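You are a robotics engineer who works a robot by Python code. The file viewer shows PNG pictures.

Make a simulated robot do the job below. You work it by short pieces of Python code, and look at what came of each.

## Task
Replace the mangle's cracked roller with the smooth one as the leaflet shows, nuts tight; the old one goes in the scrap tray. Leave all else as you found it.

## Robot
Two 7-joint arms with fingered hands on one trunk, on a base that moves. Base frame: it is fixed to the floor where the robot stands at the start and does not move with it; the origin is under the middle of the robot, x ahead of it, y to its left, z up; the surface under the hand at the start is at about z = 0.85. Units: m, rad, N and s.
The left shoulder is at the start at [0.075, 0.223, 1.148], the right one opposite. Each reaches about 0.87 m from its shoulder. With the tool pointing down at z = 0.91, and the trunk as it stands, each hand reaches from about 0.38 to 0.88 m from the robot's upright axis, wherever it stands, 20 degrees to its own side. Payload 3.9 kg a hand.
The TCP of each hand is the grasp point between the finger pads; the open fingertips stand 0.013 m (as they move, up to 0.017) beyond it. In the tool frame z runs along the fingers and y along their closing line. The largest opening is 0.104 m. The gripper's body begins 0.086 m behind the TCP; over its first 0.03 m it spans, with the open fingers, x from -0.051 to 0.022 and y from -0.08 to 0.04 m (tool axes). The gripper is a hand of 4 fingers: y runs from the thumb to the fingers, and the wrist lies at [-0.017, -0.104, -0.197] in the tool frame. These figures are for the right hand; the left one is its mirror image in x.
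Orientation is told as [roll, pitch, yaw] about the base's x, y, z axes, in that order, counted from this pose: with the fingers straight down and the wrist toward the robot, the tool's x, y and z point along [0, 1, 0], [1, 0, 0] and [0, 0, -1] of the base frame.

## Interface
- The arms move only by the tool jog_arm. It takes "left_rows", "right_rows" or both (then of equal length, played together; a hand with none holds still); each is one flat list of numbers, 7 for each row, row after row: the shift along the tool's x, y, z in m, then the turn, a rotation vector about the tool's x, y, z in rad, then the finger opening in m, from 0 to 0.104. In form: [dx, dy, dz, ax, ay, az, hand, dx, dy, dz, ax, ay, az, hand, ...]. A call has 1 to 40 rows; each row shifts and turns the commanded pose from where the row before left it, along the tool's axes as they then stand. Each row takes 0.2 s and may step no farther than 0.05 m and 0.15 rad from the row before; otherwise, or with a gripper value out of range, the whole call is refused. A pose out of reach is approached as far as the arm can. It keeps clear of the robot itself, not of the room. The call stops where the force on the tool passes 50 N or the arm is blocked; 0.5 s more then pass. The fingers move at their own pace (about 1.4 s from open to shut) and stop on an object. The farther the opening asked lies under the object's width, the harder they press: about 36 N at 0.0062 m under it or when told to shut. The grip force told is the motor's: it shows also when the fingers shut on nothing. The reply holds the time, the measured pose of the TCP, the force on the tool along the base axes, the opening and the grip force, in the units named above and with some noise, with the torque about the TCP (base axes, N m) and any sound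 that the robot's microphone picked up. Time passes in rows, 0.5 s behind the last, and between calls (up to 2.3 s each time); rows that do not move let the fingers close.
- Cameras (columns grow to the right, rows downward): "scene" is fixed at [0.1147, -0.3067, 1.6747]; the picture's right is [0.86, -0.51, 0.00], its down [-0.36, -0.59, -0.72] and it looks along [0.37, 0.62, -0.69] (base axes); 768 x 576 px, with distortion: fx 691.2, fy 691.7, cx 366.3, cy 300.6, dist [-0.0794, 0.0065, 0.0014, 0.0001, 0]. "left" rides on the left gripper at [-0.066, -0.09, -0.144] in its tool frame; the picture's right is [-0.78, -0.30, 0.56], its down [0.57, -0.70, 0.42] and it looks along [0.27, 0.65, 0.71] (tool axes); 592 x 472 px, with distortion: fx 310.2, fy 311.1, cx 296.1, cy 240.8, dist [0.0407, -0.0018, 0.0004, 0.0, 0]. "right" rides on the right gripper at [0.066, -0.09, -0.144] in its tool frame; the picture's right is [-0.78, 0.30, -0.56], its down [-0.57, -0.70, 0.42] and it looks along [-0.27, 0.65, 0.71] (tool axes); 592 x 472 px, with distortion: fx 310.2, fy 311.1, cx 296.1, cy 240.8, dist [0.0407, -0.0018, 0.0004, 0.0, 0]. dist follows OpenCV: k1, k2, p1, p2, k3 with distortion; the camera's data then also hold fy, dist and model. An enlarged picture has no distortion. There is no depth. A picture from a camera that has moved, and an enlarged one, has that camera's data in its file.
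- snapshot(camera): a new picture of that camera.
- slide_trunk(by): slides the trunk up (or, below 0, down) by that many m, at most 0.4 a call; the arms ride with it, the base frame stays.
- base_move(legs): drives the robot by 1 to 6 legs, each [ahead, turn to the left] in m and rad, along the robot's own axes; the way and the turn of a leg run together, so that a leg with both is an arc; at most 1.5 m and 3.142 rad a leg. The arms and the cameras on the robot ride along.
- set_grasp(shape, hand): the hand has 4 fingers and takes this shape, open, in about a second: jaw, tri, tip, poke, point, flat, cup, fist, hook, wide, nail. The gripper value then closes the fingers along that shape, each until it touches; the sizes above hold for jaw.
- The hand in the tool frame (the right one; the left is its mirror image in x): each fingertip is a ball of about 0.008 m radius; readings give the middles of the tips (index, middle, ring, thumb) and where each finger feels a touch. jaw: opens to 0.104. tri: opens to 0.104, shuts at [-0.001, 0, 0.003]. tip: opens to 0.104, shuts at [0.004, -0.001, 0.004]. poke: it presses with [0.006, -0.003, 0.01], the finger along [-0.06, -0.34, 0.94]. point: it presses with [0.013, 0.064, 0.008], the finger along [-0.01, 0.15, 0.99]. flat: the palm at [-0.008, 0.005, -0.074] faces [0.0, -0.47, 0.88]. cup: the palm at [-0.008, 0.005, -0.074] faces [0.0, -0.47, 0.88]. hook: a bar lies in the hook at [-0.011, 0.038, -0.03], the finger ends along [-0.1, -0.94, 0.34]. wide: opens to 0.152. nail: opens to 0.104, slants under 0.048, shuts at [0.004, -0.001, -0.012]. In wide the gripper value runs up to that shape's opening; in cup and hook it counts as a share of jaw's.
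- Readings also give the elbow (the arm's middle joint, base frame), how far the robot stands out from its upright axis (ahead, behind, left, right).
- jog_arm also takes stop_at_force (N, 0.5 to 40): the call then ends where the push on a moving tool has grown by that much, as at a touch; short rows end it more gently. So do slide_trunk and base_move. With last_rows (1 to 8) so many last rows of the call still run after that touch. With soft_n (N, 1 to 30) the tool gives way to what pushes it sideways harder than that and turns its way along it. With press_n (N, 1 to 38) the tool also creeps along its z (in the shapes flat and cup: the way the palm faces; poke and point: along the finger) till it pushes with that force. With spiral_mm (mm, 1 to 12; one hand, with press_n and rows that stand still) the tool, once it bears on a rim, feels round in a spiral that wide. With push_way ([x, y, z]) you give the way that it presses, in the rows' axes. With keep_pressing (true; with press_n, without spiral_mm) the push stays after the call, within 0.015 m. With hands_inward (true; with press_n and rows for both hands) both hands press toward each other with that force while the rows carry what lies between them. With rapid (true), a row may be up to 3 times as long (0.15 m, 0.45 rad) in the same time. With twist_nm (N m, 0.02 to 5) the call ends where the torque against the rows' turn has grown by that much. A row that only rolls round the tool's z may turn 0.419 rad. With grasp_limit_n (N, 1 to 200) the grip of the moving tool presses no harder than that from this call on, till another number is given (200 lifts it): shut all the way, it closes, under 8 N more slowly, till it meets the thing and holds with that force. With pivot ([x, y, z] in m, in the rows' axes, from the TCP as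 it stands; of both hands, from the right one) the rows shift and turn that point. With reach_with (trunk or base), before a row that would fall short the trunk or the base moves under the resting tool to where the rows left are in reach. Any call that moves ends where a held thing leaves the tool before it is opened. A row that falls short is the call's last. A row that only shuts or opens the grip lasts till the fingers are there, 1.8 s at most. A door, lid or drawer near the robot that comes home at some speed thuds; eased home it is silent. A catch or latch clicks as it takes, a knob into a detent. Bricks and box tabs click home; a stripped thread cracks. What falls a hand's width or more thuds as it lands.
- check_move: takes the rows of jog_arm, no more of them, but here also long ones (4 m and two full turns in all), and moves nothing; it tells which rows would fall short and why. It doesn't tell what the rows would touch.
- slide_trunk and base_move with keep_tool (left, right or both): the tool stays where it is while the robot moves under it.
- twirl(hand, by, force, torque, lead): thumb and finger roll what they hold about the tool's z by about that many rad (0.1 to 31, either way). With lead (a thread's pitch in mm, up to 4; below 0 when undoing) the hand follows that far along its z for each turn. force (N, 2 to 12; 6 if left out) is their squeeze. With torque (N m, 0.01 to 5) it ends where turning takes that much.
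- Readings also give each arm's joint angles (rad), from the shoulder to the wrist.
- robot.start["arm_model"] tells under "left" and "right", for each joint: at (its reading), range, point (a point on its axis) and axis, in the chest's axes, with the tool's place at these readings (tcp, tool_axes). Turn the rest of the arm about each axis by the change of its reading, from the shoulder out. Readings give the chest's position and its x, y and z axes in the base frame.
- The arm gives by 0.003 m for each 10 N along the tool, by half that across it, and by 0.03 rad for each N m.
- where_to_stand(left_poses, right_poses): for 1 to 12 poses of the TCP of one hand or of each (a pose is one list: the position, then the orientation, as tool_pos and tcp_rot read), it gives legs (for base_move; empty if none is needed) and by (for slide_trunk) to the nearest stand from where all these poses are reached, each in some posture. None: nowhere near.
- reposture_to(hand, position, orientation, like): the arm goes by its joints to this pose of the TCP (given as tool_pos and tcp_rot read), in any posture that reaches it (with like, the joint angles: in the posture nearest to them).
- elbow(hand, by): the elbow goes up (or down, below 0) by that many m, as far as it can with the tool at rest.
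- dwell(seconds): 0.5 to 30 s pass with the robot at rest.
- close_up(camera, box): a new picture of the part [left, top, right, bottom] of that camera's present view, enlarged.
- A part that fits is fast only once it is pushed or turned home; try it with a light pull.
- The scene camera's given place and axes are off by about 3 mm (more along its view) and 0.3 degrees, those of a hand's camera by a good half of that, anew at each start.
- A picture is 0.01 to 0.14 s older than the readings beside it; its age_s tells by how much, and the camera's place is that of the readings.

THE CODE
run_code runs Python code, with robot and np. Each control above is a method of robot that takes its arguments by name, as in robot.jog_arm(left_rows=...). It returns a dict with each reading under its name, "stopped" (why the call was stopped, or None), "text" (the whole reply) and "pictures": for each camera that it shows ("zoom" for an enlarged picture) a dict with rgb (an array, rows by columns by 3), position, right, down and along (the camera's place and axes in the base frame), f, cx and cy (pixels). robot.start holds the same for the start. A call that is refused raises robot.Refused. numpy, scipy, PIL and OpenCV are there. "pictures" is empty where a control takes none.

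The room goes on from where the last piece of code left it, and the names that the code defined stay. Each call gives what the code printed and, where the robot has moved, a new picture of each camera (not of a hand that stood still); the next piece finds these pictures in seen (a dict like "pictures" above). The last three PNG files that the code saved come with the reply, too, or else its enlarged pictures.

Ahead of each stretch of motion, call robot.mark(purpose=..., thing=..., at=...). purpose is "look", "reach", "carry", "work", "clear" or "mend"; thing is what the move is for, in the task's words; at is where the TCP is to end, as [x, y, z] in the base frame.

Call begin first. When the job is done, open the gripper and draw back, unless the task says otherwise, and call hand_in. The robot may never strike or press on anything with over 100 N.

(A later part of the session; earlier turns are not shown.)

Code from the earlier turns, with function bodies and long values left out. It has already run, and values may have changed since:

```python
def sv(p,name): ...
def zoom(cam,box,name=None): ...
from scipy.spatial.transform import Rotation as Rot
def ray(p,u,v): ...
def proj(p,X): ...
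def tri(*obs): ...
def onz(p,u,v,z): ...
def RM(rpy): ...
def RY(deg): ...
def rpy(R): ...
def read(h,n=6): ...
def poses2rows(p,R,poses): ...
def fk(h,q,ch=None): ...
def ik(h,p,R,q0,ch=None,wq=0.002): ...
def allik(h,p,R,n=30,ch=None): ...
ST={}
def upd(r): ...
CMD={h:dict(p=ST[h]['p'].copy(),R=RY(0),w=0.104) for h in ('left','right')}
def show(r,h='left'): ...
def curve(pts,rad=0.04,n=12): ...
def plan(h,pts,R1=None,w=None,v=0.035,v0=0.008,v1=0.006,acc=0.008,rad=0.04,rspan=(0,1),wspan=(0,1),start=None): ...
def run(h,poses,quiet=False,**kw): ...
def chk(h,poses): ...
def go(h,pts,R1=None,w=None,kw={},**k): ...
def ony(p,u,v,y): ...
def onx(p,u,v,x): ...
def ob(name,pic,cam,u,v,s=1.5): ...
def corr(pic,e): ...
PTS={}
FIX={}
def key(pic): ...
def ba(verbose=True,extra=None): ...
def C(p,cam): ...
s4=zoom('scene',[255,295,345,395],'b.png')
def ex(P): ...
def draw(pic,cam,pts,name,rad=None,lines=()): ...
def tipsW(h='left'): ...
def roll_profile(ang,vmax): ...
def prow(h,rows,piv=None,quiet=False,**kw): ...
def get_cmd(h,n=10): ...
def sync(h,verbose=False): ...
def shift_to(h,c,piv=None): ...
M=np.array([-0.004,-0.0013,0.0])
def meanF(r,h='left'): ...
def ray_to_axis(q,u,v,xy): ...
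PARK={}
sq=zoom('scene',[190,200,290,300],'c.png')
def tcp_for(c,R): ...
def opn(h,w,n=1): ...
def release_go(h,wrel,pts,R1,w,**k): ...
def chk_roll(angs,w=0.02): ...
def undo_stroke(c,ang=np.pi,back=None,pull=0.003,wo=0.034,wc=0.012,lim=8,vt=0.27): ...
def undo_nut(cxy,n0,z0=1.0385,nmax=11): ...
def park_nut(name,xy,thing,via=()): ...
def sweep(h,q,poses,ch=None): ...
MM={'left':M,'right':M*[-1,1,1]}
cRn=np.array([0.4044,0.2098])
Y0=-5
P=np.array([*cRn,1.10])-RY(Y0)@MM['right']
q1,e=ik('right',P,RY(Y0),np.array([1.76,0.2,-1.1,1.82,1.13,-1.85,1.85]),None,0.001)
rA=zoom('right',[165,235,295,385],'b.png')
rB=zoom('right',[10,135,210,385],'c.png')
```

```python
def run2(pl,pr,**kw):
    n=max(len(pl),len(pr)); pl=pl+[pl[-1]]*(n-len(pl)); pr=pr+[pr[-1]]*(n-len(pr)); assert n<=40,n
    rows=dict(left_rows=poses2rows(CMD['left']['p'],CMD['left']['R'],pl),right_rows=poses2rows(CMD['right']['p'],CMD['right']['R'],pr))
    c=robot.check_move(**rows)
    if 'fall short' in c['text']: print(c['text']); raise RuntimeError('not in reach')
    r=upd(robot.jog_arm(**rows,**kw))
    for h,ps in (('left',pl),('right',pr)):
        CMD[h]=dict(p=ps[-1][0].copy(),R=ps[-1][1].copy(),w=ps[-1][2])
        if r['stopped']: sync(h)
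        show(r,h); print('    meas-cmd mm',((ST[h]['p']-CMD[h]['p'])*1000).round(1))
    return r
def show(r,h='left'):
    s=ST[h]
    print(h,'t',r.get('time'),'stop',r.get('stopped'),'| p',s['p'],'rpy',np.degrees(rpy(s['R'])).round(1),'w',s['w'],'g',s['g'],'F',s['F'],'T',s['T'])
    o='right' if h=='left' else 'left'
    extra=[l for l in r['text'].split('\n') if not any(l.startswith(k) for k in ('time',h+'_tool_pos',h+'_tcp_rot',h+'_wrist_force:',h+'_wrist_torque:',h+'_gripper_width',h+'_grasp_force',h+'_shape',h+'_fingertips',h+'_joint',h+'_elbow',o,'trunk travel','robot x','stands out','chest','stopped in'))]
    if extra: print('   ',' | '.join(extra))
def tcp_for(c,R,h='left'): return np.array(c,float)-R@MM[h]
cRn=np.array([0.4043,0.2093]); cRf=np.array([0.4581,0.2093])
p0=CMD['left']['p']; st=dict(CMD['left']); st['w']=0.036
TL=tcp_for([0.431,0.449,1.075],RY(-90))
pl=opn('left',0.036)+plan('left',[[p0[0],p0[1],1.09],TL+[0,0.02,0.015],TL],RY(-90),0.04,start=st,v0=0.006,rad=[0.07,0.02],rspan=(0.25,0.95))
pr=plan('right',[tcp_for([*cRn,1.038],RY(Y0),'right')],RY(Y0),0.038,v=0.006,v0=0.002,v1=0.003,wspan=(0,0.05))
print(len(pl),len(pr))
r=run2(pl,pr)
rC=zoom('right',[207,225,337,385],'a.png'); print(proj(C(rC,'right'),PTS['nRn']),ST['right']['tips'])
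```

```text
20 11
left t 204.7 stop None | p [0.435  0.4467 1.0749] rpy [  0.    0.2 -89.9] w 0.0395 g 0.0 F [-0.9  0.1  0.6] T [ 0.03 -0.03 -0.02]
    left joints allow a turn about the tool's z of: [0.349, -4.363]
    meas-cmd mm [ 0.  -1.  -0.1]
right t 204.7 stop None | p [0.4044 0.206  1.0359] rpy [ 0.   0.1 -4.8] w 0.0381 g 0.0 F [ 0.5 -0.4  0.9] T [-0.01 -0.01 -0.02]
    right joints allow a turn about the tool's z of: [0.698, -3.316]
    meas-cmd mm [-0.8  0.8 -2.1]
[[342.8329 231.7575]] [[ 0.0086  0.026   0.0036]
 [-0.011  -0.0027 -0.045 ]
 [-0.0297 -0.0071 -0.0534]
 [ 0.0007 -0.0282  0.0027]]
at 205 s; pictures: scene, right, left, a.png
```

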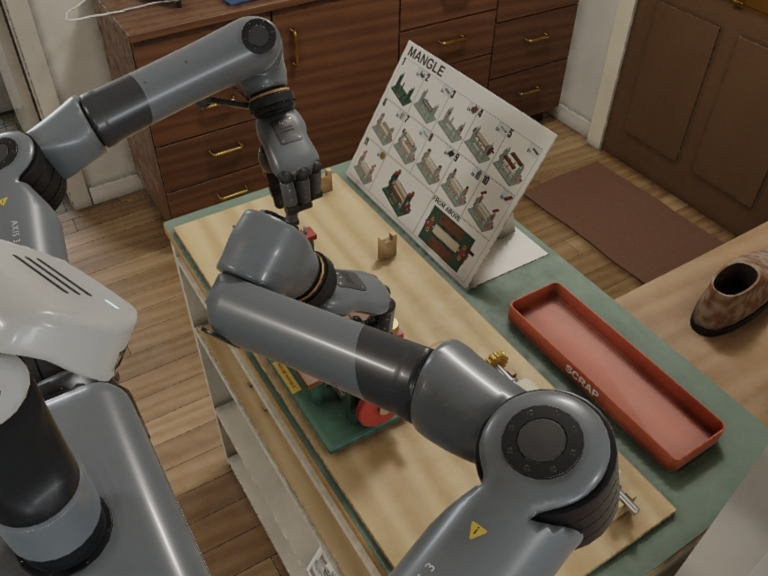

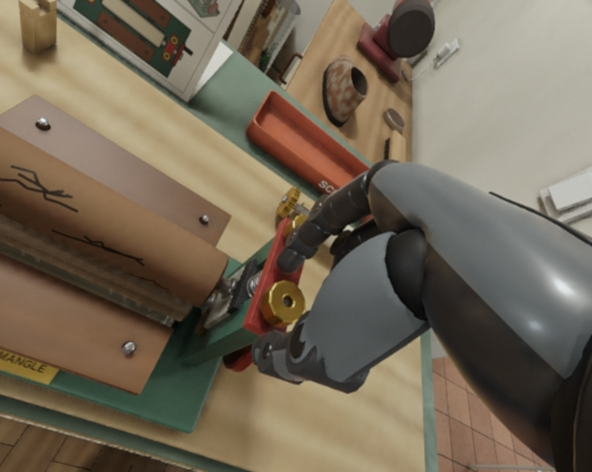

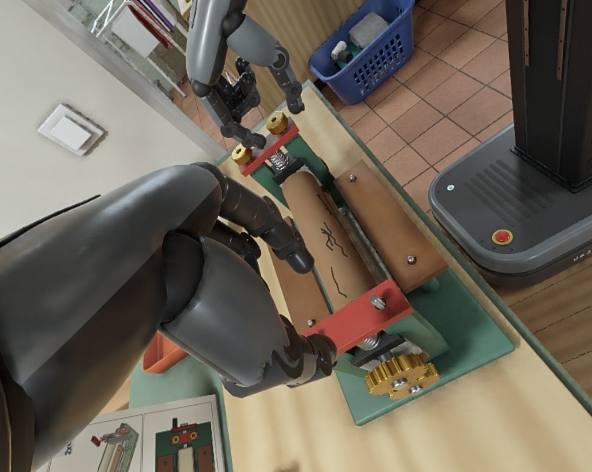

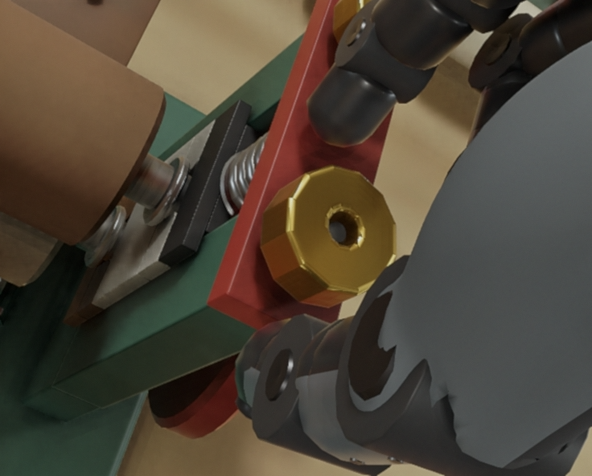

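```python
def prow(h,rows,piv=None,quiet=False,**kw):
    piv=MM[h] if piv is None else piv
    r=upd(robot.jog_arm(**{h+'_rows':[float(x) for row in rows for x in row]},pivot=[float(x) for x in piv],**kw))
    c=CMD[h]; P=c['p']+c['R']@piv; R=c['R']
    for row in rows:
        P=P+R@np.array(row[:3]); R=R@Rot.from_rotvec(row[3:6]).as_matrix()
    CMD[h]=dict(p=P-R@piv,R=R,w=rows[-1][6])
    if r['stopped'] or 'press_n' in kw or 'soft_n' in kw: sync(h)
    if not quiet: show(r,h); print('    pinch at',ST[h]['p']+ST[h]['R']@MM[h],'cmd',CMD[h]['p']+CMD[h]['R']@MM[h])
    return r
def shift_to(h,c,piv=None):
    piv=MM[h] if piv is None else piv
    return list(CMD[h]['R'].T@(np.array(c)-(CMD[h]['p']+CMD[h]['R']@piv)))
def yaw_of(h): return np.degrees(rpy(CMD[h]['R'])[2])
def brief(r,h):
    s=ST[h]; print('t',r['time'],r['stopped'],'F',meanF(r,h),'T',s['T'],'w',s['w'],'pinch',s['p']+s['R']@MM[h],'yaw',np.degrees(rpy(s['R'])[2]).round(0),r.get(h+'_touch'),[l for l in r['text'].split('\n') if 'sound' in l or 'hear' in l or 'short' in l])
def undo_stroke(h,c,ya,yb,first=False,pull=0.003,wo=0.034,wc=0.012,lim=8,vt=0.27):
    rows=[]; d=np.array(shift_to(h,c)); back=np.radians(yaw_of(h)-ya)
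    if not first: rows+=[[0,0,0,0,0,0,wo],list(d)+[0,0,0,wo]]+[[0,0,0,0,0,a,wo] for a in roll_profile(back,0.38)]; ang=np.radians(yb-ya)
    else:
        ang=np.radians(yb-yaw_of(h))
        if np.linalg.norm(d)>2e-4: rows+=[list(d)+[0,0,0,0.03]]
    rows+=[[0,0,0,0,0,0,wc]]+[[0,0,0,0,0,a,wc] for a in roll_profile(-ang,vt)]
    if pull: rows+=[[0,0,-pull,0,0,0,wc]]+[[0,0,0,0,0,0,wc]]*3
    r=prow(h,rows,quiet=True,grasp_limit_n=lim); brief(r,h); return r
def undo_nut(h,cxy,ya,yb,n0=0,z0=1.039,nmax=12):
    for n in range(n0,nmax):
        turns=(n+1)*(yb-ya)/360
        pull=0.003 if turns>4.1 else 0
        r=undo_stroke(h,[*cxy,z0+0.001*n*(yb-ya)/360],ya,yb,first=(n==0),pull=pull,lim=12 if n==0 else 8)
        F=meanF(r,h)
        if r['stopped']: return 'stopped'
        if np.linalg.norm(F[:2])>10: return 'side force'
        if pull and F[2]>-1.1 and np.linalg.norm(F[:2])<1.5: return 'free after %d'%(n+1)
        cxy+=np.clip(F[:2]*0.00003,-0.0002,0.0002)
    return 'not free'
def chk_roll(h,c,yaws):
    ps=[(tcp_for(c,RY(a),h),RY(a),0.02) for a in yaws]
    return robot.check_move(**{h+'_rows':poses2rows(CMD[h]['p'],CMD[h]['R'],ps)})['text'].split('\n')[0]
print(chk_roll('right',[*cRn,1.04],list(np.linspace(-5,165,14))+list(np.linspace(165,-5,14))))
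robot.mark(purpose='work',thing='near nut at the crank end',at=[*map(float,cRn),1.04])
print(undo_nut('right',cRn,-5,165,nmax=2),cRn,ST['right']['q'])
rC=zoom('right',[207,225,337,385],'a.png')
```

```text
every row is in reach
t 208.8 None F [-1.9 -4.4  0.1] T [ 0.   -0.01 -0.02] w 0.0218 pinch [0.4061 0.2083 1.0381] yaw 165.0 [[0.0074, 0.011, 0.0034], None, None, [0.001, -0.0113, 0.0016]] []
t 216.4 None F [ 0.3 -4.8  1.4] T [-0.01  0.03 -0.02] w 0.0215 pinch [0.4069 0.2086 1.038 ] yaw 165.0 [[0.0085, 0.0116, 0.0041], None, None, [0.001, -0.0119, 0.0031]] []
not free [0.4043 0.209 ] [ 1.696  0.065 -1.     1.096  2.157 -1.738 -1.386]
at 216 s; pictures: scene, right, a.png
```

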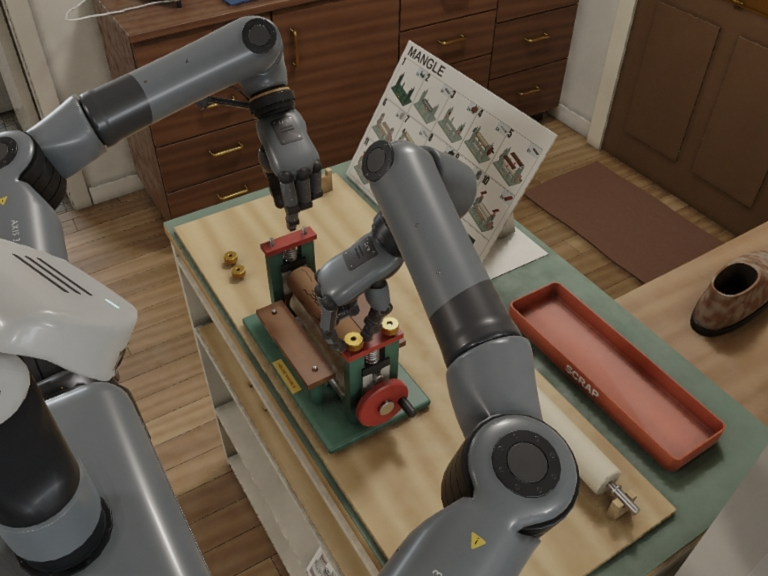

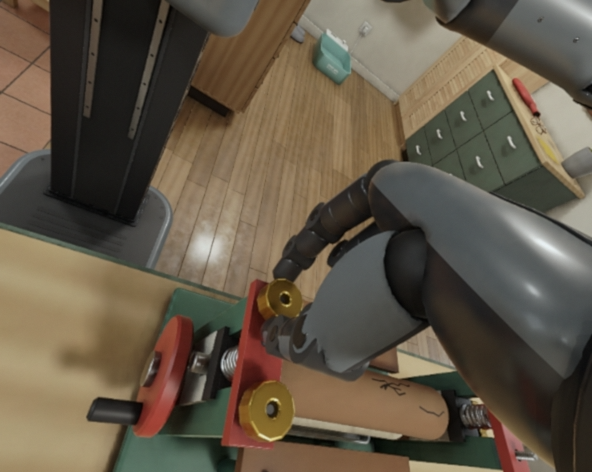

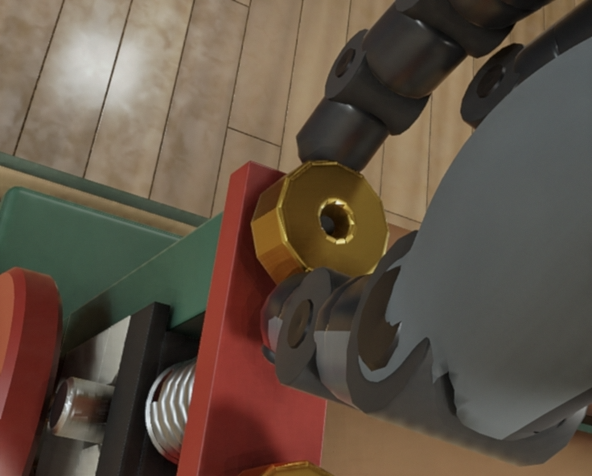

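```python
cRn[1]-=0.0002
print(undo_nut('right',cRn,-5,165,n0=2),cRn,ST['right']['q'])
rC=zoom('right',[207,225,337,385],'a.png'); zoom('scene',[320,300,420,375],'b.png')
```

```text
t 225.3 None F [-0.5 -1.8  1.5] T [ 0.   -0.02  0.01] w 0.0224 pinch [0.4064 0.2091 1.0382] yaw 165.0 [[0.0078, 0.0116, 0.004], None, None, [0.0027, -0.0129, 0.0025]] []
t 232.7 None F [ 0.8 -2.3  1.7] T [ 0.03 -0.02 -0.02] w 0.0209 pinch [0.4058 0.209  1.0416] yaw 165.0 [[0.008, 0.0122, 0.0035], None, None, [0.0011, -0.0124, 0.003]] []
t 240.2 None F [-0.7 -2.6 -0.3] T [ 0.    0.03 -0.03] w 0.0212 pinch [0.4042 0.2079 1.0403] yaw 165.0 [[0.0073, 0.0107, 0.0038], None, None, [0.0018, -0.0135, 0.0014]] []
t 247.7 None F [-2.5 -1.8  0.8] T [-0.02  0.05 -0.05] w 0.0188 pinch [0.4036 0.2094 1.0413] yaw 165.0 [[0.0066, 0.0093, 0.0039], None, None, [0.001, -0.0129, 0.0032]] []
t 255.2 None F [ 1.6 -0.3  2.8] T [-0.05 -0.02 -0.04] w 0.0174 pinch [0.4043 0.2088 1.0412] yaw 165.0 [[0.0065, 0.0094, 0.0039], None, None, [0.0015, -0.0138, 0.0032]] []
t 262.9 None F [ 1.3 -0.5  1.3] T [-0.03  0.   -0.01] w 0.0175 pinch [0.4037 0.2085 1.0422] yaw 165.0 [[0.0069, 0.0101, 0.0041], None, None, [0.001, -0.0142, 0.0027]] []
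t 271.2 None F [ 0.05 -0.46 -0.4 ] T [-0.01 -0.01  0.03] w 0.0184 pinch [0.4056 0.2103 1.0449] yaw 165.0 [[0.0065, 0.0099, 0.0042], None, None, [0.0013, -0.0144, 0.0027]] []
free after 9 [0.4043 0.2085] [ 1.775  0.098 -1.094  1.087  2.271 -1.688 -1.424]
at 271 s; pictures: scene, right, a.png, b.png
```

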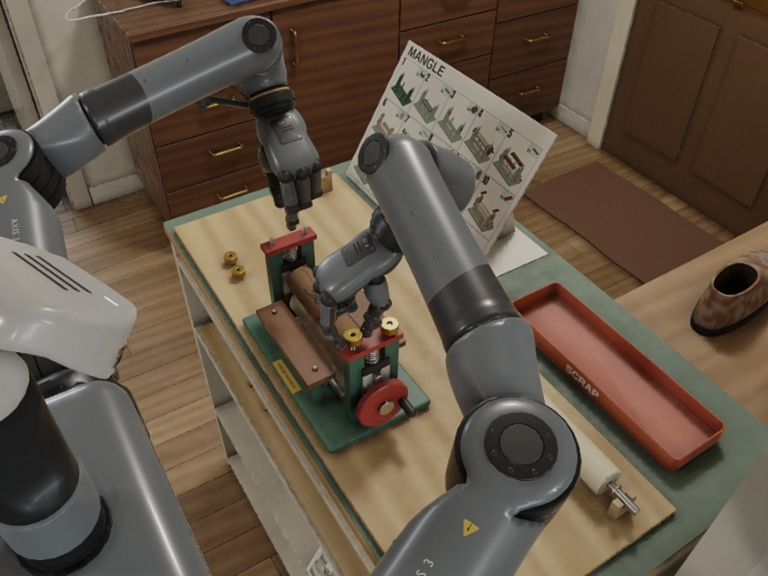

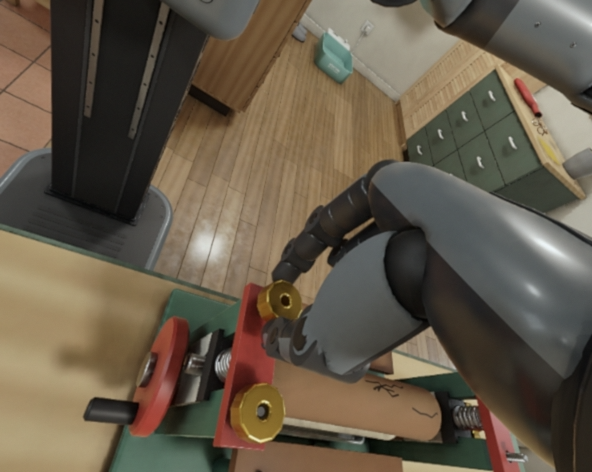

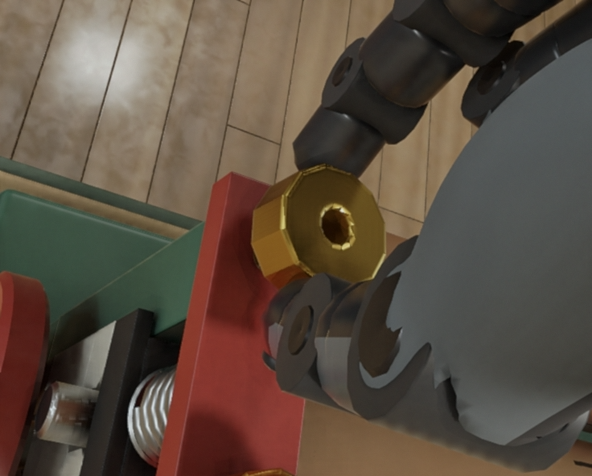

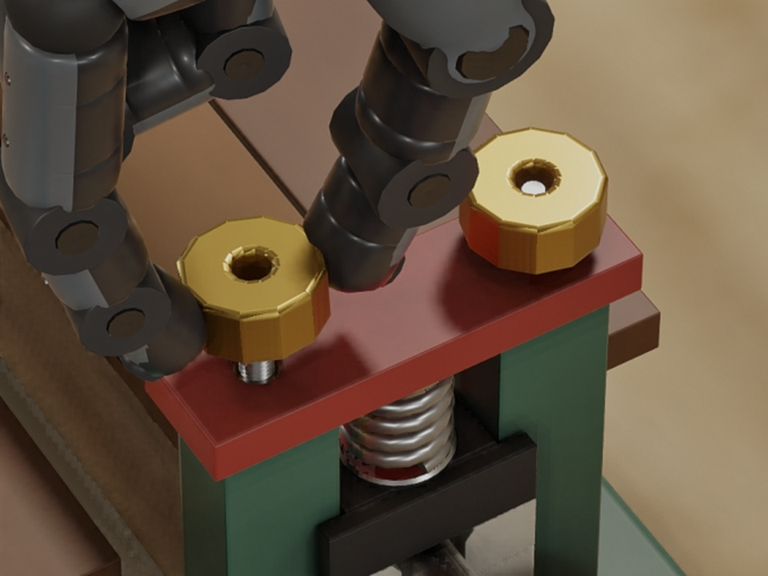

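```python
BOX={'left':[255,225,385,385],'right':[207,225,337,385]}
def park_nut(h,name,xy,yaw,thing,via=()):
    robot.mark(purpose='carry',thing=thing,at=[xy[0],xy[1],0.875])
    sync(h); p0=CMD[h]['p']; pic0=zoom(h,BOX[h])
    r=go(h,[p0+[0,0,0.04],*via,[xy[0],xy[1],1.085],[xy[0],xy[1],0.882]],RY(yaw),v0=0.004,v1=0.004,rad=[0.02]+[0.07]*(1+len(via)),rspan=(0.08,0.65))
    if r['stopped']: return
    r=go(h,[[xy[0],xy[1],0.870]],v=0.002,v0=0.002,v1=0.002,kw=dict(stop_at_force=2))
    sync(h,True)
    PARK[name]=dict(p=ST[h]['p'].copy(),cmd=CMD[h]['p'].copy(),R=CMD[h]['R'].copy(),pic=zoom(h,BOX[h],'a.png'),pic0=pic0)
park_nut('right','nRn',[0.385,0.035],90,'near nut at the crank end')
```

```text
right t 275.4 stop None | p [0.3849 0.0353 0.8813] rpy [-0.2 -0.1 89.9] w 0.0173 g 8.0 F [ 0.2  0.9 -0.6] T [ 0.03 -0.01 -0.04]
    right_touch: [[0.0062, 0.0102, 0.0035], -, -, [0.0026, -0.0144, 0.0033]] | right joints allow a turn about the tool's z of: [2.443, -3.316]
    meas-cmd mm [-0.1  0.3 -0.7]
right t 277.1 stop stopped in row 6 (right hand): the force on the tool changed by as much as was asked; the commanded pose now lies on the row's line, as far along as the tool got | p [0.3854 0.0347 0.8743] rpy [-0.2 -0.1 89.9] w 0.0176 g 8.0 F [-0.3 -0.6  0.7] T [0.   0.   0.01]
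    right_touch: [[0.0062, 0.0102, 0.004], -, -, [0.0017, -0.0139, 0.0028]] | right joints allow a turn about the tool's z of: [2.443, -3.316]
    meas-cmd mm [0. 0. 0.]
cmd [0.385  0.035  0.8751] [-0.   -0.   90.04] rms 0.00021
at 277 s; pictures: scene, right, a.png
```

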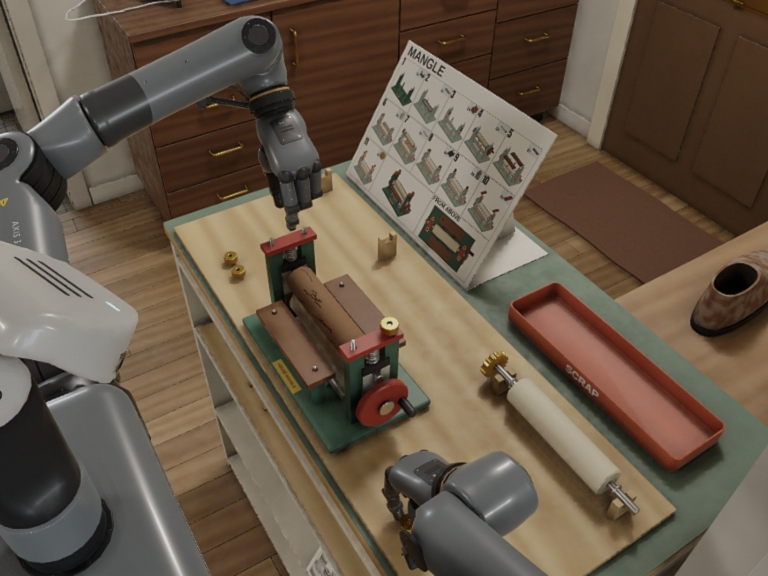

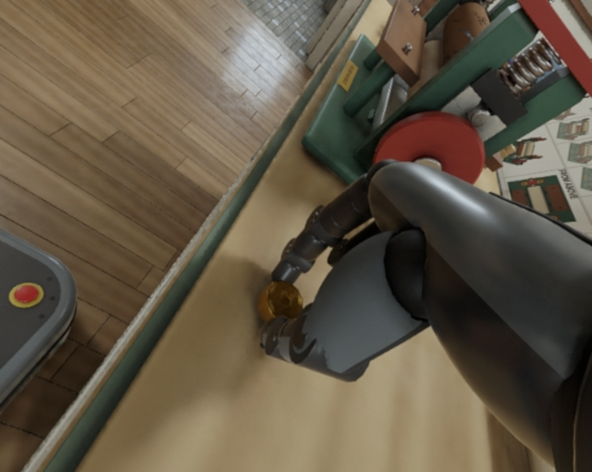

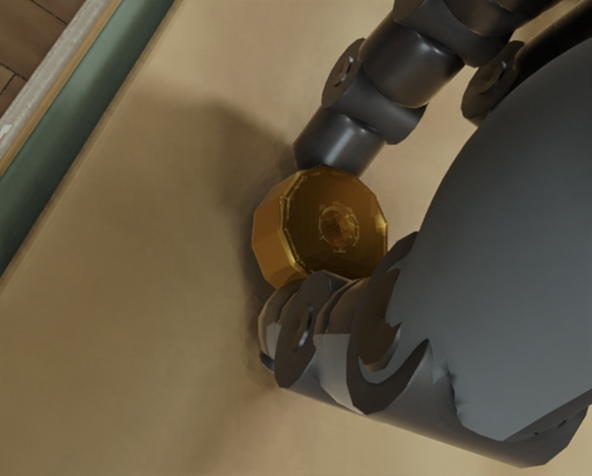

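```python
rS=zoom('right',[442,0,592,150],'b.png')
cRf=np.array([0.4581,0.2086]); T=tcp_for([*cRf,1.039],RY(-10),'right')
robot.mark(purpose='reach',thing='far nut at the crank end',at=[float(x) for x in T])
p0=CMD['right']['p']
r=release_go('right',0.036,[[p0[0],p0[1],1.095],[T[0],T[1],1.095],T],RY(-10),0.038,v0=0.006,v1=0.004,rad=[0.07,0.025],rspan=(0.25,0.85))
rC=zoom('right',BOX['right'],'a.png'); print(proj(C(rC,'right'),PTS['nRf']))
print(chk_roll('right',[*cRf,1.04],list(np.linspace(-10,160,14))+list(np.linspace(160,-10,14))))
```

```text
right t 283.3 stop None | p [0.4584 0.2032 1.0388] rpy [-0.1  0.1 -9.9] w 0.0364 g 0.0 F [ 0.3 -0.1 -0.7] T [-0.02 -0.02 -0.01]
    right joints allow a turn about the tool's z of: [0.349, -3.142]
    meas-cmd mm [-0.3 -1.2 -0.2]
[[331.6902 231.7403]]
every row is in reach
at 283 s; pictures: scene, right, b.png, a.png
```

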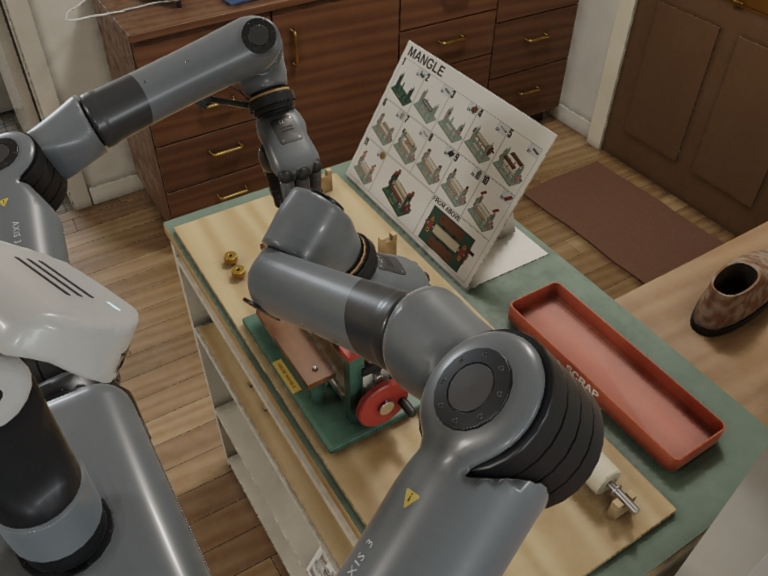

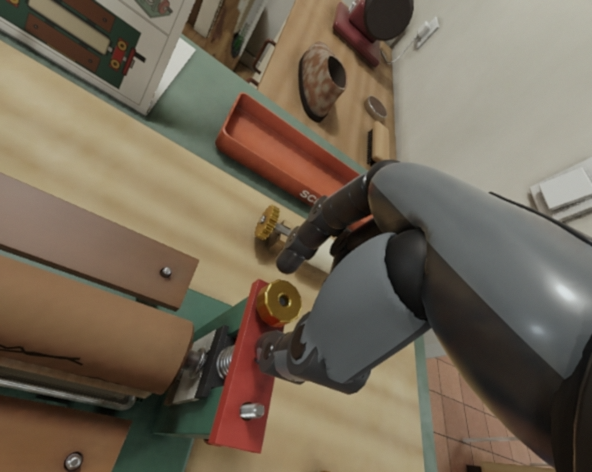

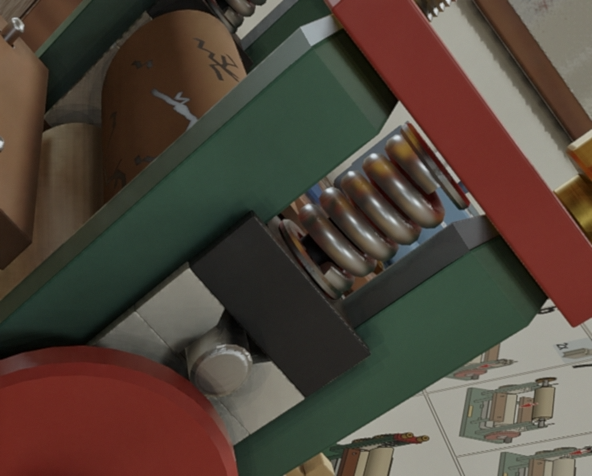

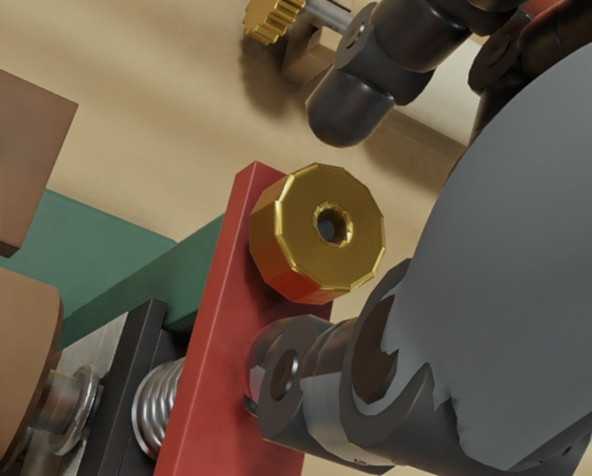

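```python
robot.mark(purpose='work',thing='far nut at the crank end',at=[*map(float,cRf),1.04])
print(undo_nut('right',cRf,-10,160),cRf,ST['right']['q'])
rC=zoom('right',BOX['right'],'a.png'); zoom('scene',[320,300,420,375],'b.png')
```

```text
t 287.2 None F [-1.1 -1.3 -0.2] T [ 0.01  0.04 -0.05] w 0.0191 pinch [0.4588 0.2091 1.04  ] yaw 160.0 [[0.0071, 0.0093, 0.0042], None, None, [0.0016, -0.0139, 0.0024]] []
t 294.5 None F [ 0.6 -2.2  0.3] T [-0.01 -0.02 -0.01] w 0.022 pinch [0.4586 0.2083 1.0393] yaw 160.0 [[0.0076, 0.0109, 0.0045], None, None, [0.0014, -0.0131, 0.0015]] []
t 301.9 None F [ 2.3 -0.5  0.5] T [ 0.   -0.02  0.03] w 0.0227 pinch [0.4583 0.2082 1.0397] yaw 160.0 [[0.006, 0.011, 0.003], None, None, [0.0011, -0.0128, 0.0031]] []
t 309.7 None F [ 0.6 -1.1  1. ] T [ 0.02  0.01 -0.05] w 0.0169 pinch [0.4579 0.2091 1.0403] yaw 160.0 [[0.0073, 0.0101, 0.0037], None, None, [-0.0006, -0.013, 0.003]] []
t 317.9 None F [ 0.8  0.  -0.2] T [-0.04 -0.03  0.02] w 0.0197 pinch [0.4584 0.2074 1.0405] yaw 160.0 [[0.0059, 0.0108, 0.004], None, None, [0.0023, -0.0123, 0.0037]] []
t 325.4 None F [ 1.3 -0.3  1.3] T [-0.01 -0.01  0.01] w 0.0175 pinch [0.4572 0.2088 1.041 ] yaw 160.0 [[0.0066, 0.0099, 0.0034], None, None, [-0.0004, -0.0138, 0.0027]] []
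t 333.1 None F [ 1.  -2.3  0.4] T [-0.02 -0.01 -0.03] w 0.0218 pinch [0.4589 0.2084 1.0417] yaw 160.0 [[0.0078, 0.0111, 0.0045], None, None, [0.0001, -0.0142, 0.0032]] []
t 340.5 None F [1.7 0.2 0.3] T [ 0.    0.03 -0.04] w 0.0246 pinch [0.4597 0.2083 1.0424] yaw 160.0 [[0.007, 0.011, 0.0028], None, None, [0.0025, -0.0115, 0.0019]] []
t 348.9 None F [-0.07 -0.17 -0.4 ] T [ 0.03  0.04 -0.03] w 0.0216 pinch [0.4575 0.209  1.0458] yaw 160.0 [[0.0071, 0.0101, 0.0046], None, None, [0.0009, -0.014, 0.0014]] []
free after 9 [0.4583 0.2084] [ 1.815 -0.012 -1.052  0.752  2.206 -1.78  -1.522]
at 349 s; pictures: scene, right, a.png, b.png
```

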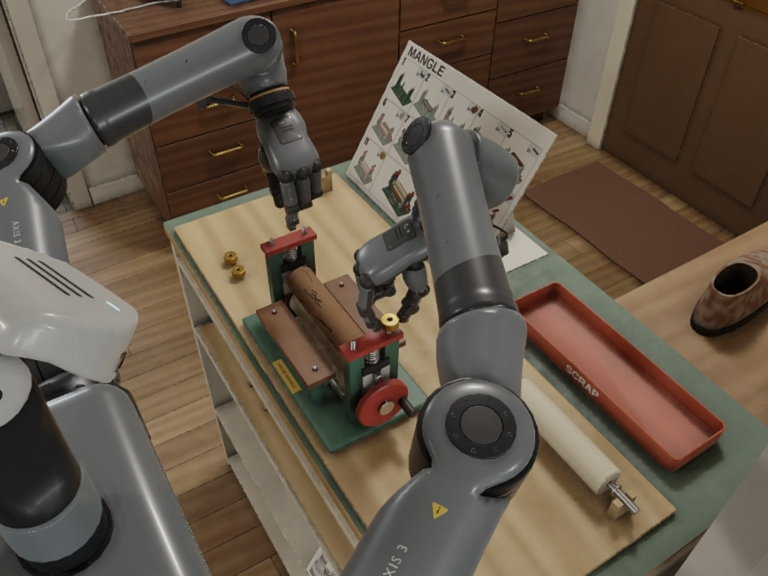

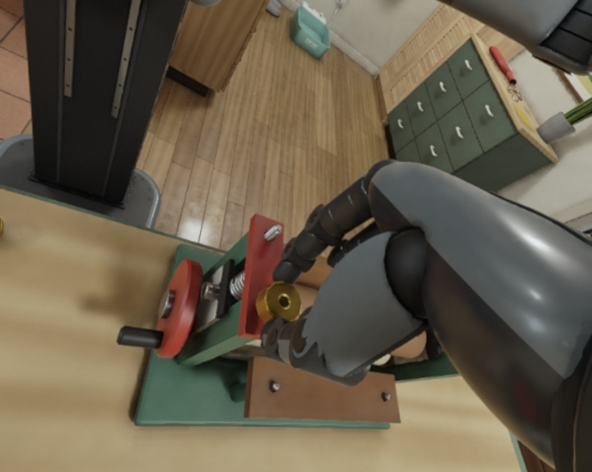

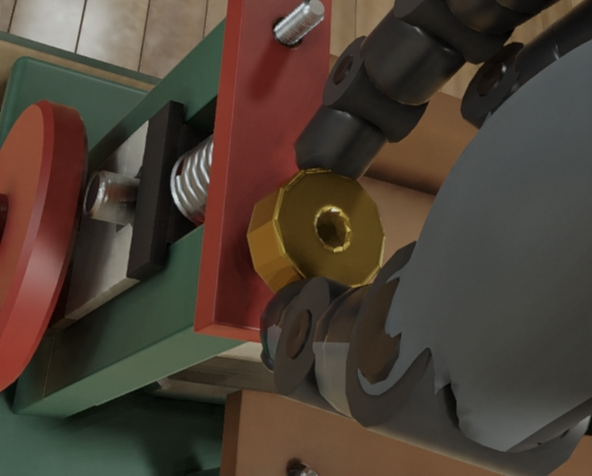

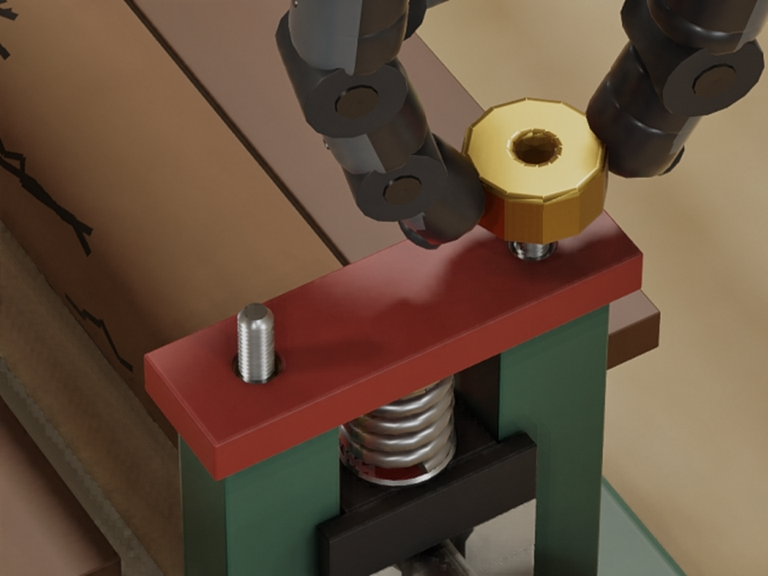

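```python
park_nut('right','nRf',[0.427,0.035],90,'far nut at the crank end')
T=tcp_for([0.4312,0.2085,1.07],RY(90),'right')
robot.mark(purpose='reach',thing='red bar at the crank end',at=[float(T[0]),float(T[1]),1.02])
p0=CMD['right']['p']
r=release_go('right',0.036,[[p0[0],p0[1],1.085],[T[0],T[1]-0.02,1.085],T],RY(90),0.04,v0=0.006,v1=0.004,rad=[0.07,0.02])
r=upd(robot.set_grasp(shape='nail',hand='right')); print(r['text'])
rD=zoom('right',[207,225,357,405],'b.png')
```

```text
right t 352.9 stop None | p [0.4272 0.0347 0.8808] rpy [ 0.2  0.3 90.2] w 0.0216 g 8.4 F [-0.2  0.2 -0.5] T [-0.01 -0.04 -0.02]
    right_touch: [[0.0072, 0.0096, 0.0036], -, -, [0.0013, -0.0136, 0.0022]] | right joints allow a turn about the tool's z of: [2.618, -3.142]
    meas-cmd mm [ 0.2 -0.3 -1.2]
right t 354.6 stop stopped in row 6 (right hand): the force on the tool changed by as much as was asked; the commanded pose now lies on the row's line, as far along as the tool got | p [0.4273 0.0349 0.8766] rpy [ 0.2  0.3 90.2] w 0.0217 g 7.6 F [-0.3 -0.8  0.3] T [-0.01  0.02 -0.02]
    right_touch: [[0.0067, 0.0106, 0.0039], -, -, [0.001, -0.014, 0.002]] | right joints allow a turn about the tool's z of: [2.618, -3.142]
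    meas-cmd mm [0. 0. 0.]
cmd [0.427  0.0351 0.8752] [-0.    0.01 89.97] rms 0.00026
right t 358.9 stop None | p [0.4359 0.2106 1.0703] rpy [ 0.1  0.1 90.1] w 0.0411 g 0.0 F [-0.3  0.4 -0.6] T [0.02 0.03 0.  ]
    right joints allow a turn about the tool's z of: [1.745, -1.396]
    meas-cmd mm [0.7 0.8 0.3]
time: 359.8
left_tool_pos: [0.4345, 0.448, 1.0755]
left_tcp_rot: [0.004, 0.001, -1.567]
left_wrist_force: [0.0, -0.5, -0.2]
left_wrist_torque: [-0.01, 0.01, 0.02]
left_gripper_width: 0.0395
left_grasp_force: 0.0
left_shape: tip
left_fingertips: [[-0.0088, 0.0271, 0.004], [0.0113, -0.004, -0.0458], [0.0301, -0.0069, -0.0543], [-0.0006, -0.0276, 0.0034]]
left_joint angles: [0.208, 1.784, 0.061, 1.581, 2.445, -1.721, -1.346]
left_elbow: [0.1101, 0.5023, 1.2158]
right_tool_pos: [0.4359, 0.211, 1.0704]
right_tcp_rot: [0.003, 0.003, 1.573]
right_wrist_force: [-0.3, -0.3, 0.2]
right_wrist_torque: [-0.02, -0.04, 0.0]
right_gripper_width: 0.0929
right_grasp_force: 0.1
right_shape: nail
right_fingertips: [[0.0126, 0.0584, 0.0029], [-0.0105, -0.0033, -0.0458], [-0.0305, -0.0068, -0.0542], [0.0003, -0.0573, 0.0015]]
right_joint angles: [1.871, 0.567, -1.328, 1.751, 1.934, -0.88, -0.012]
right_elbow: [0.3584, -0.2362, 1.2722]
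trunk travel left (down, up): [-0.598, 0.342]
robot x, y, heading: [-0.0007, 0.0009, -0.003]
stands out: [0.493, 0.235, 0.604, 0.302]
chest position: [0.0008, -0.0004, 1.1446]
chest axes: [[1.0, 0.0, -0.0002], [0.0, 1.0, -0.0002], [0.0002, 0.0002, 1.0]]
at 360 s; pictures: scene, right, a.png, b.png
```

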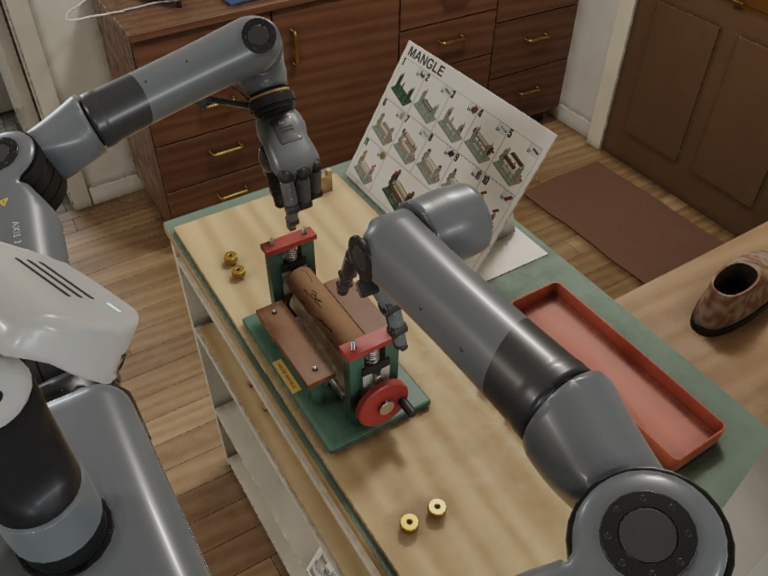

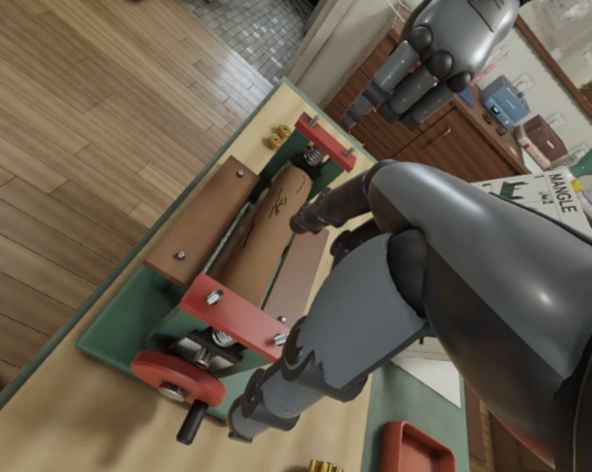

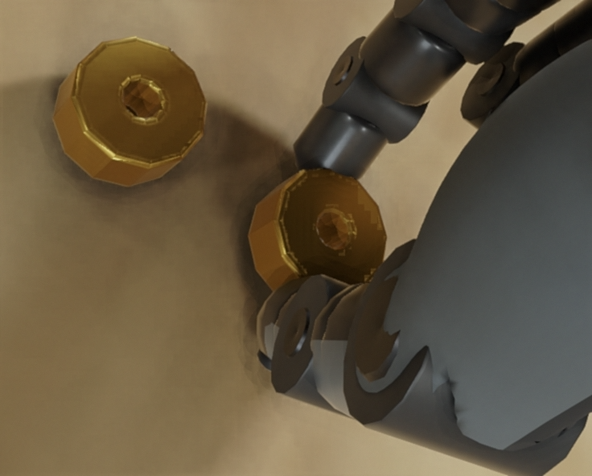

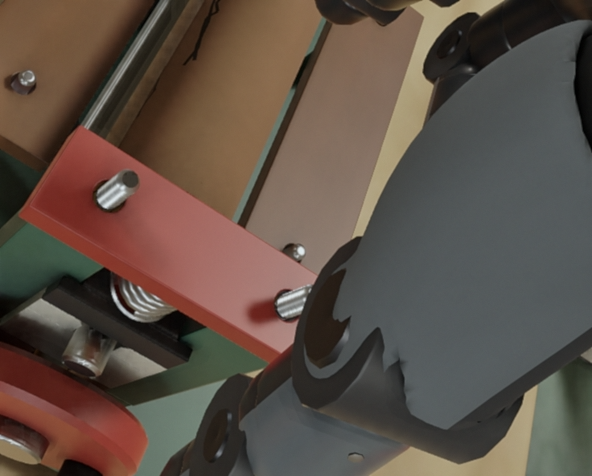

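```python
sync('right'); CMD['right']['w']=0.104
T=tcp_for([0.4312,0.2085,1.04],RY(90),'right')
r=go('right',[T],RY(90),0.034,v=0.005,v0=0.003,v1=0.003,wspan=(0,0.05)); print(ST['right']['tips'])
rD=zoom('right',[207,225,337,385]); draw(rD,'right',tipsW('right'),'a.png',0.008)
lD=zoom('left',[215,80,335,200]); draw(lD,'left',tipsW('right'),'b.png',0.008)
sD=zoom('scene',[320,290,420,380]); draw(sD,'scene',tipsW('right'),'c.png',0.008)
```

```text
right t 364.3 stop None | p [0.4349 0.2091 1.0395] rpy [ 0.1  0.1 90.1] w 0.0345 g 0.1 F [-0.1  0.  -1.3] T [-0.01 -0.01  0.02]
    right joints allow a turn about the tool's z of: [1.745, -1.396]
    meas-cmd mm [-0.3 -0.7 -0.5]
[[ 0.009   0.0234 -0.0124]
 [-0.0105 -0.0033 -0.0458]
 [-0.0297 -0.0068 -0.0552]
 [ 0.0009 -0.0257 -0.0141]]
at 364 s; pictures: scene, right, a.png, b.png, c.png
```

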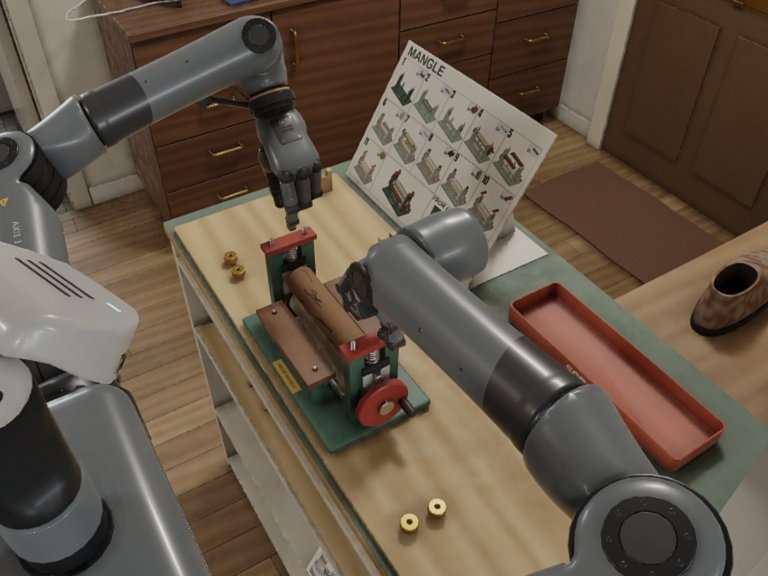

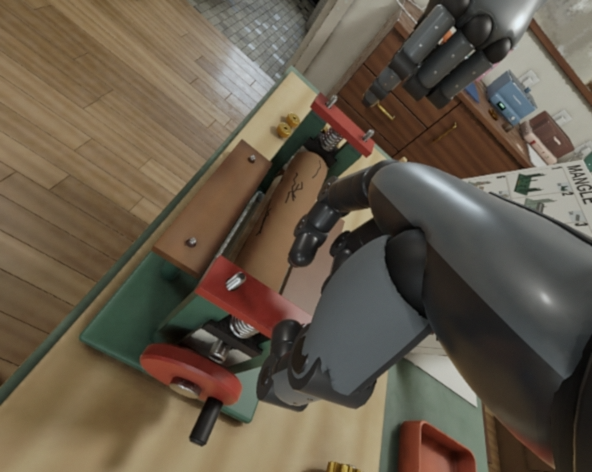

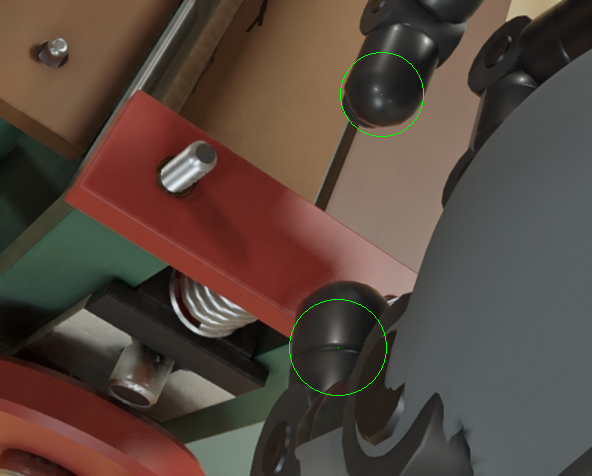

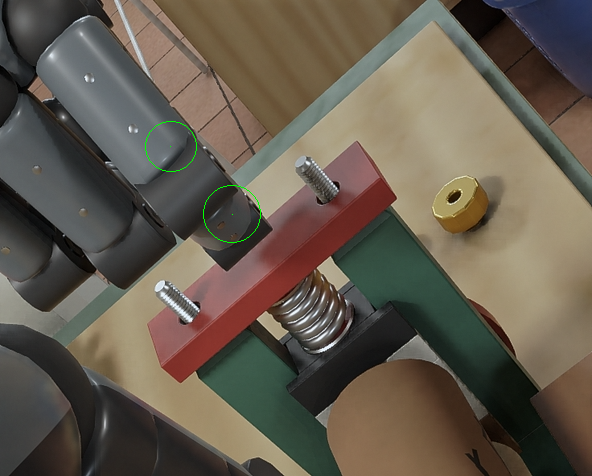

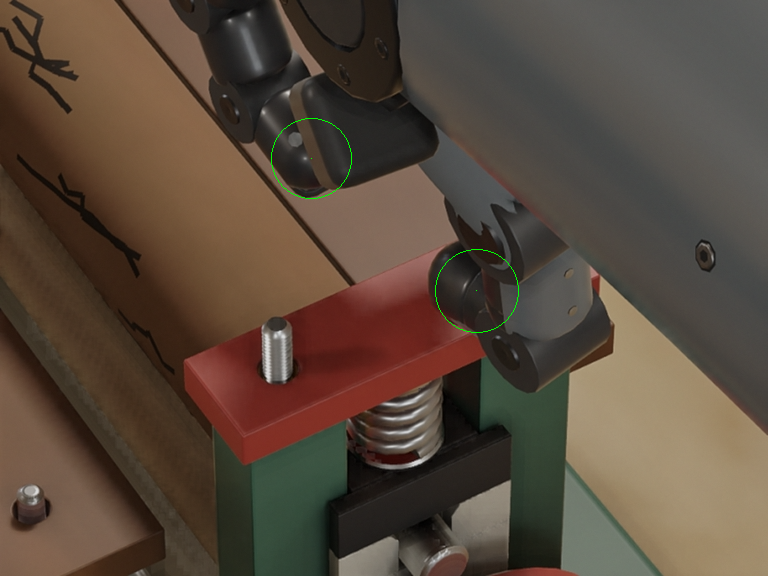

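```python
a=zoom('right',[275,225,335,280]); draw(a,'right',tipsW('right'),'a.png',0.008)
b=zoom('left',[240,115,280,155]); draw(b,'left',tipsW('right'),'b.png',0.008)
print(tipsW('right'))
zoom('scene',[335,295,385,335],'c.png')
```

```text
[[0.4259 0.2325 1.0519]
 [0.4341 0.1834 1.0537]]
at 364 s; pictures: a.png, b.png, c.png
```

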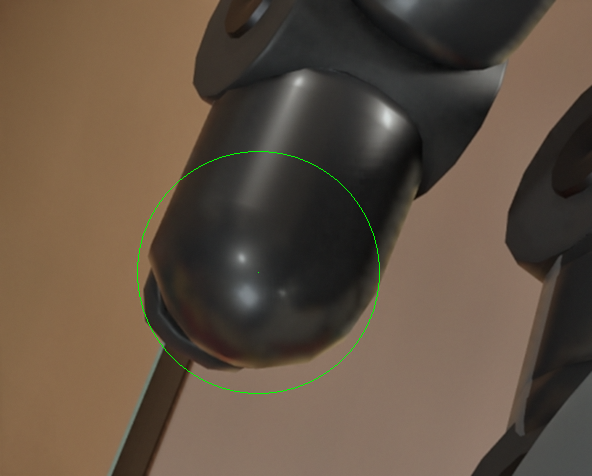

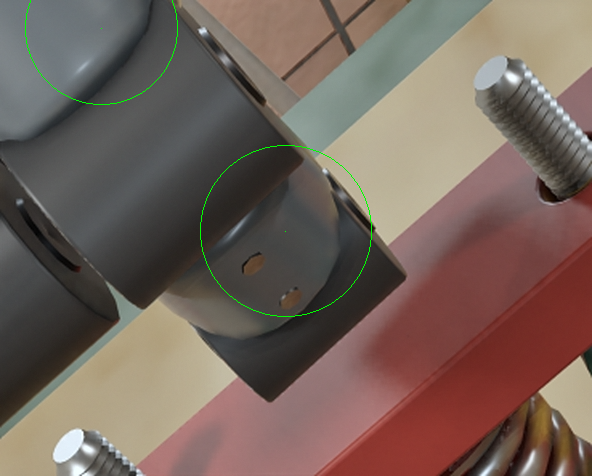

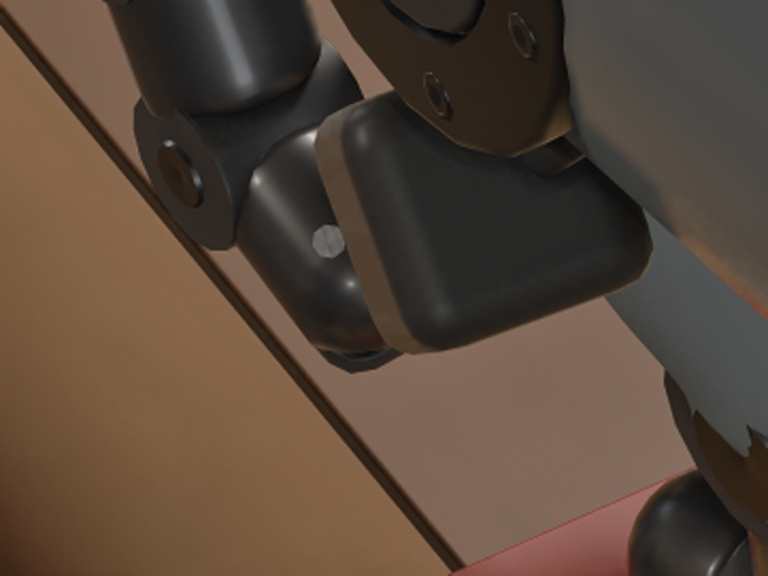

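```python
qq=C(sq,'scene'); Pn=PARK['nLn']['p']
for lab,uv,dy in [('mid DIP',(343,288),0.003),('mid PIP',(421,290),0.003),('idx DIP',(463,374),-0.017),('idx PIP',(480,310),-0.018),('th IP',(289,405),-0.008),('idx end',(440,427),-0.008),('th end',(312,452),0.0)]:
    print(lab,ony(qq,*uv,Pn[1]+dy)-Pn)
rE=zoom('right',[350,0,470,120],'a.png'); sE=zoom('scene',[250,150,350,250],'b.png'); print(ST['left']['p'])
sv(zoom('left',[180,80,300,180]),'c.png')
```

```text
mid DIP [-0.0027  0.003   0.0423]
mid PIP [0.0212 0.003  0.0313]
idx DIP [ 0.0236 -0.017   0.0113]
idx PIP [ 0.0316 -0.018   0.034 ]
th IP [-0.0287 -0.008   0.0157]
idx end [ 0.0167 -0.008  -0.014 ]
th end [-0.0222 -0.     -0.0125]
[0.4344 0.4479 1.0756]
at 364 s; pictures: a.png, b.png, c.png
```

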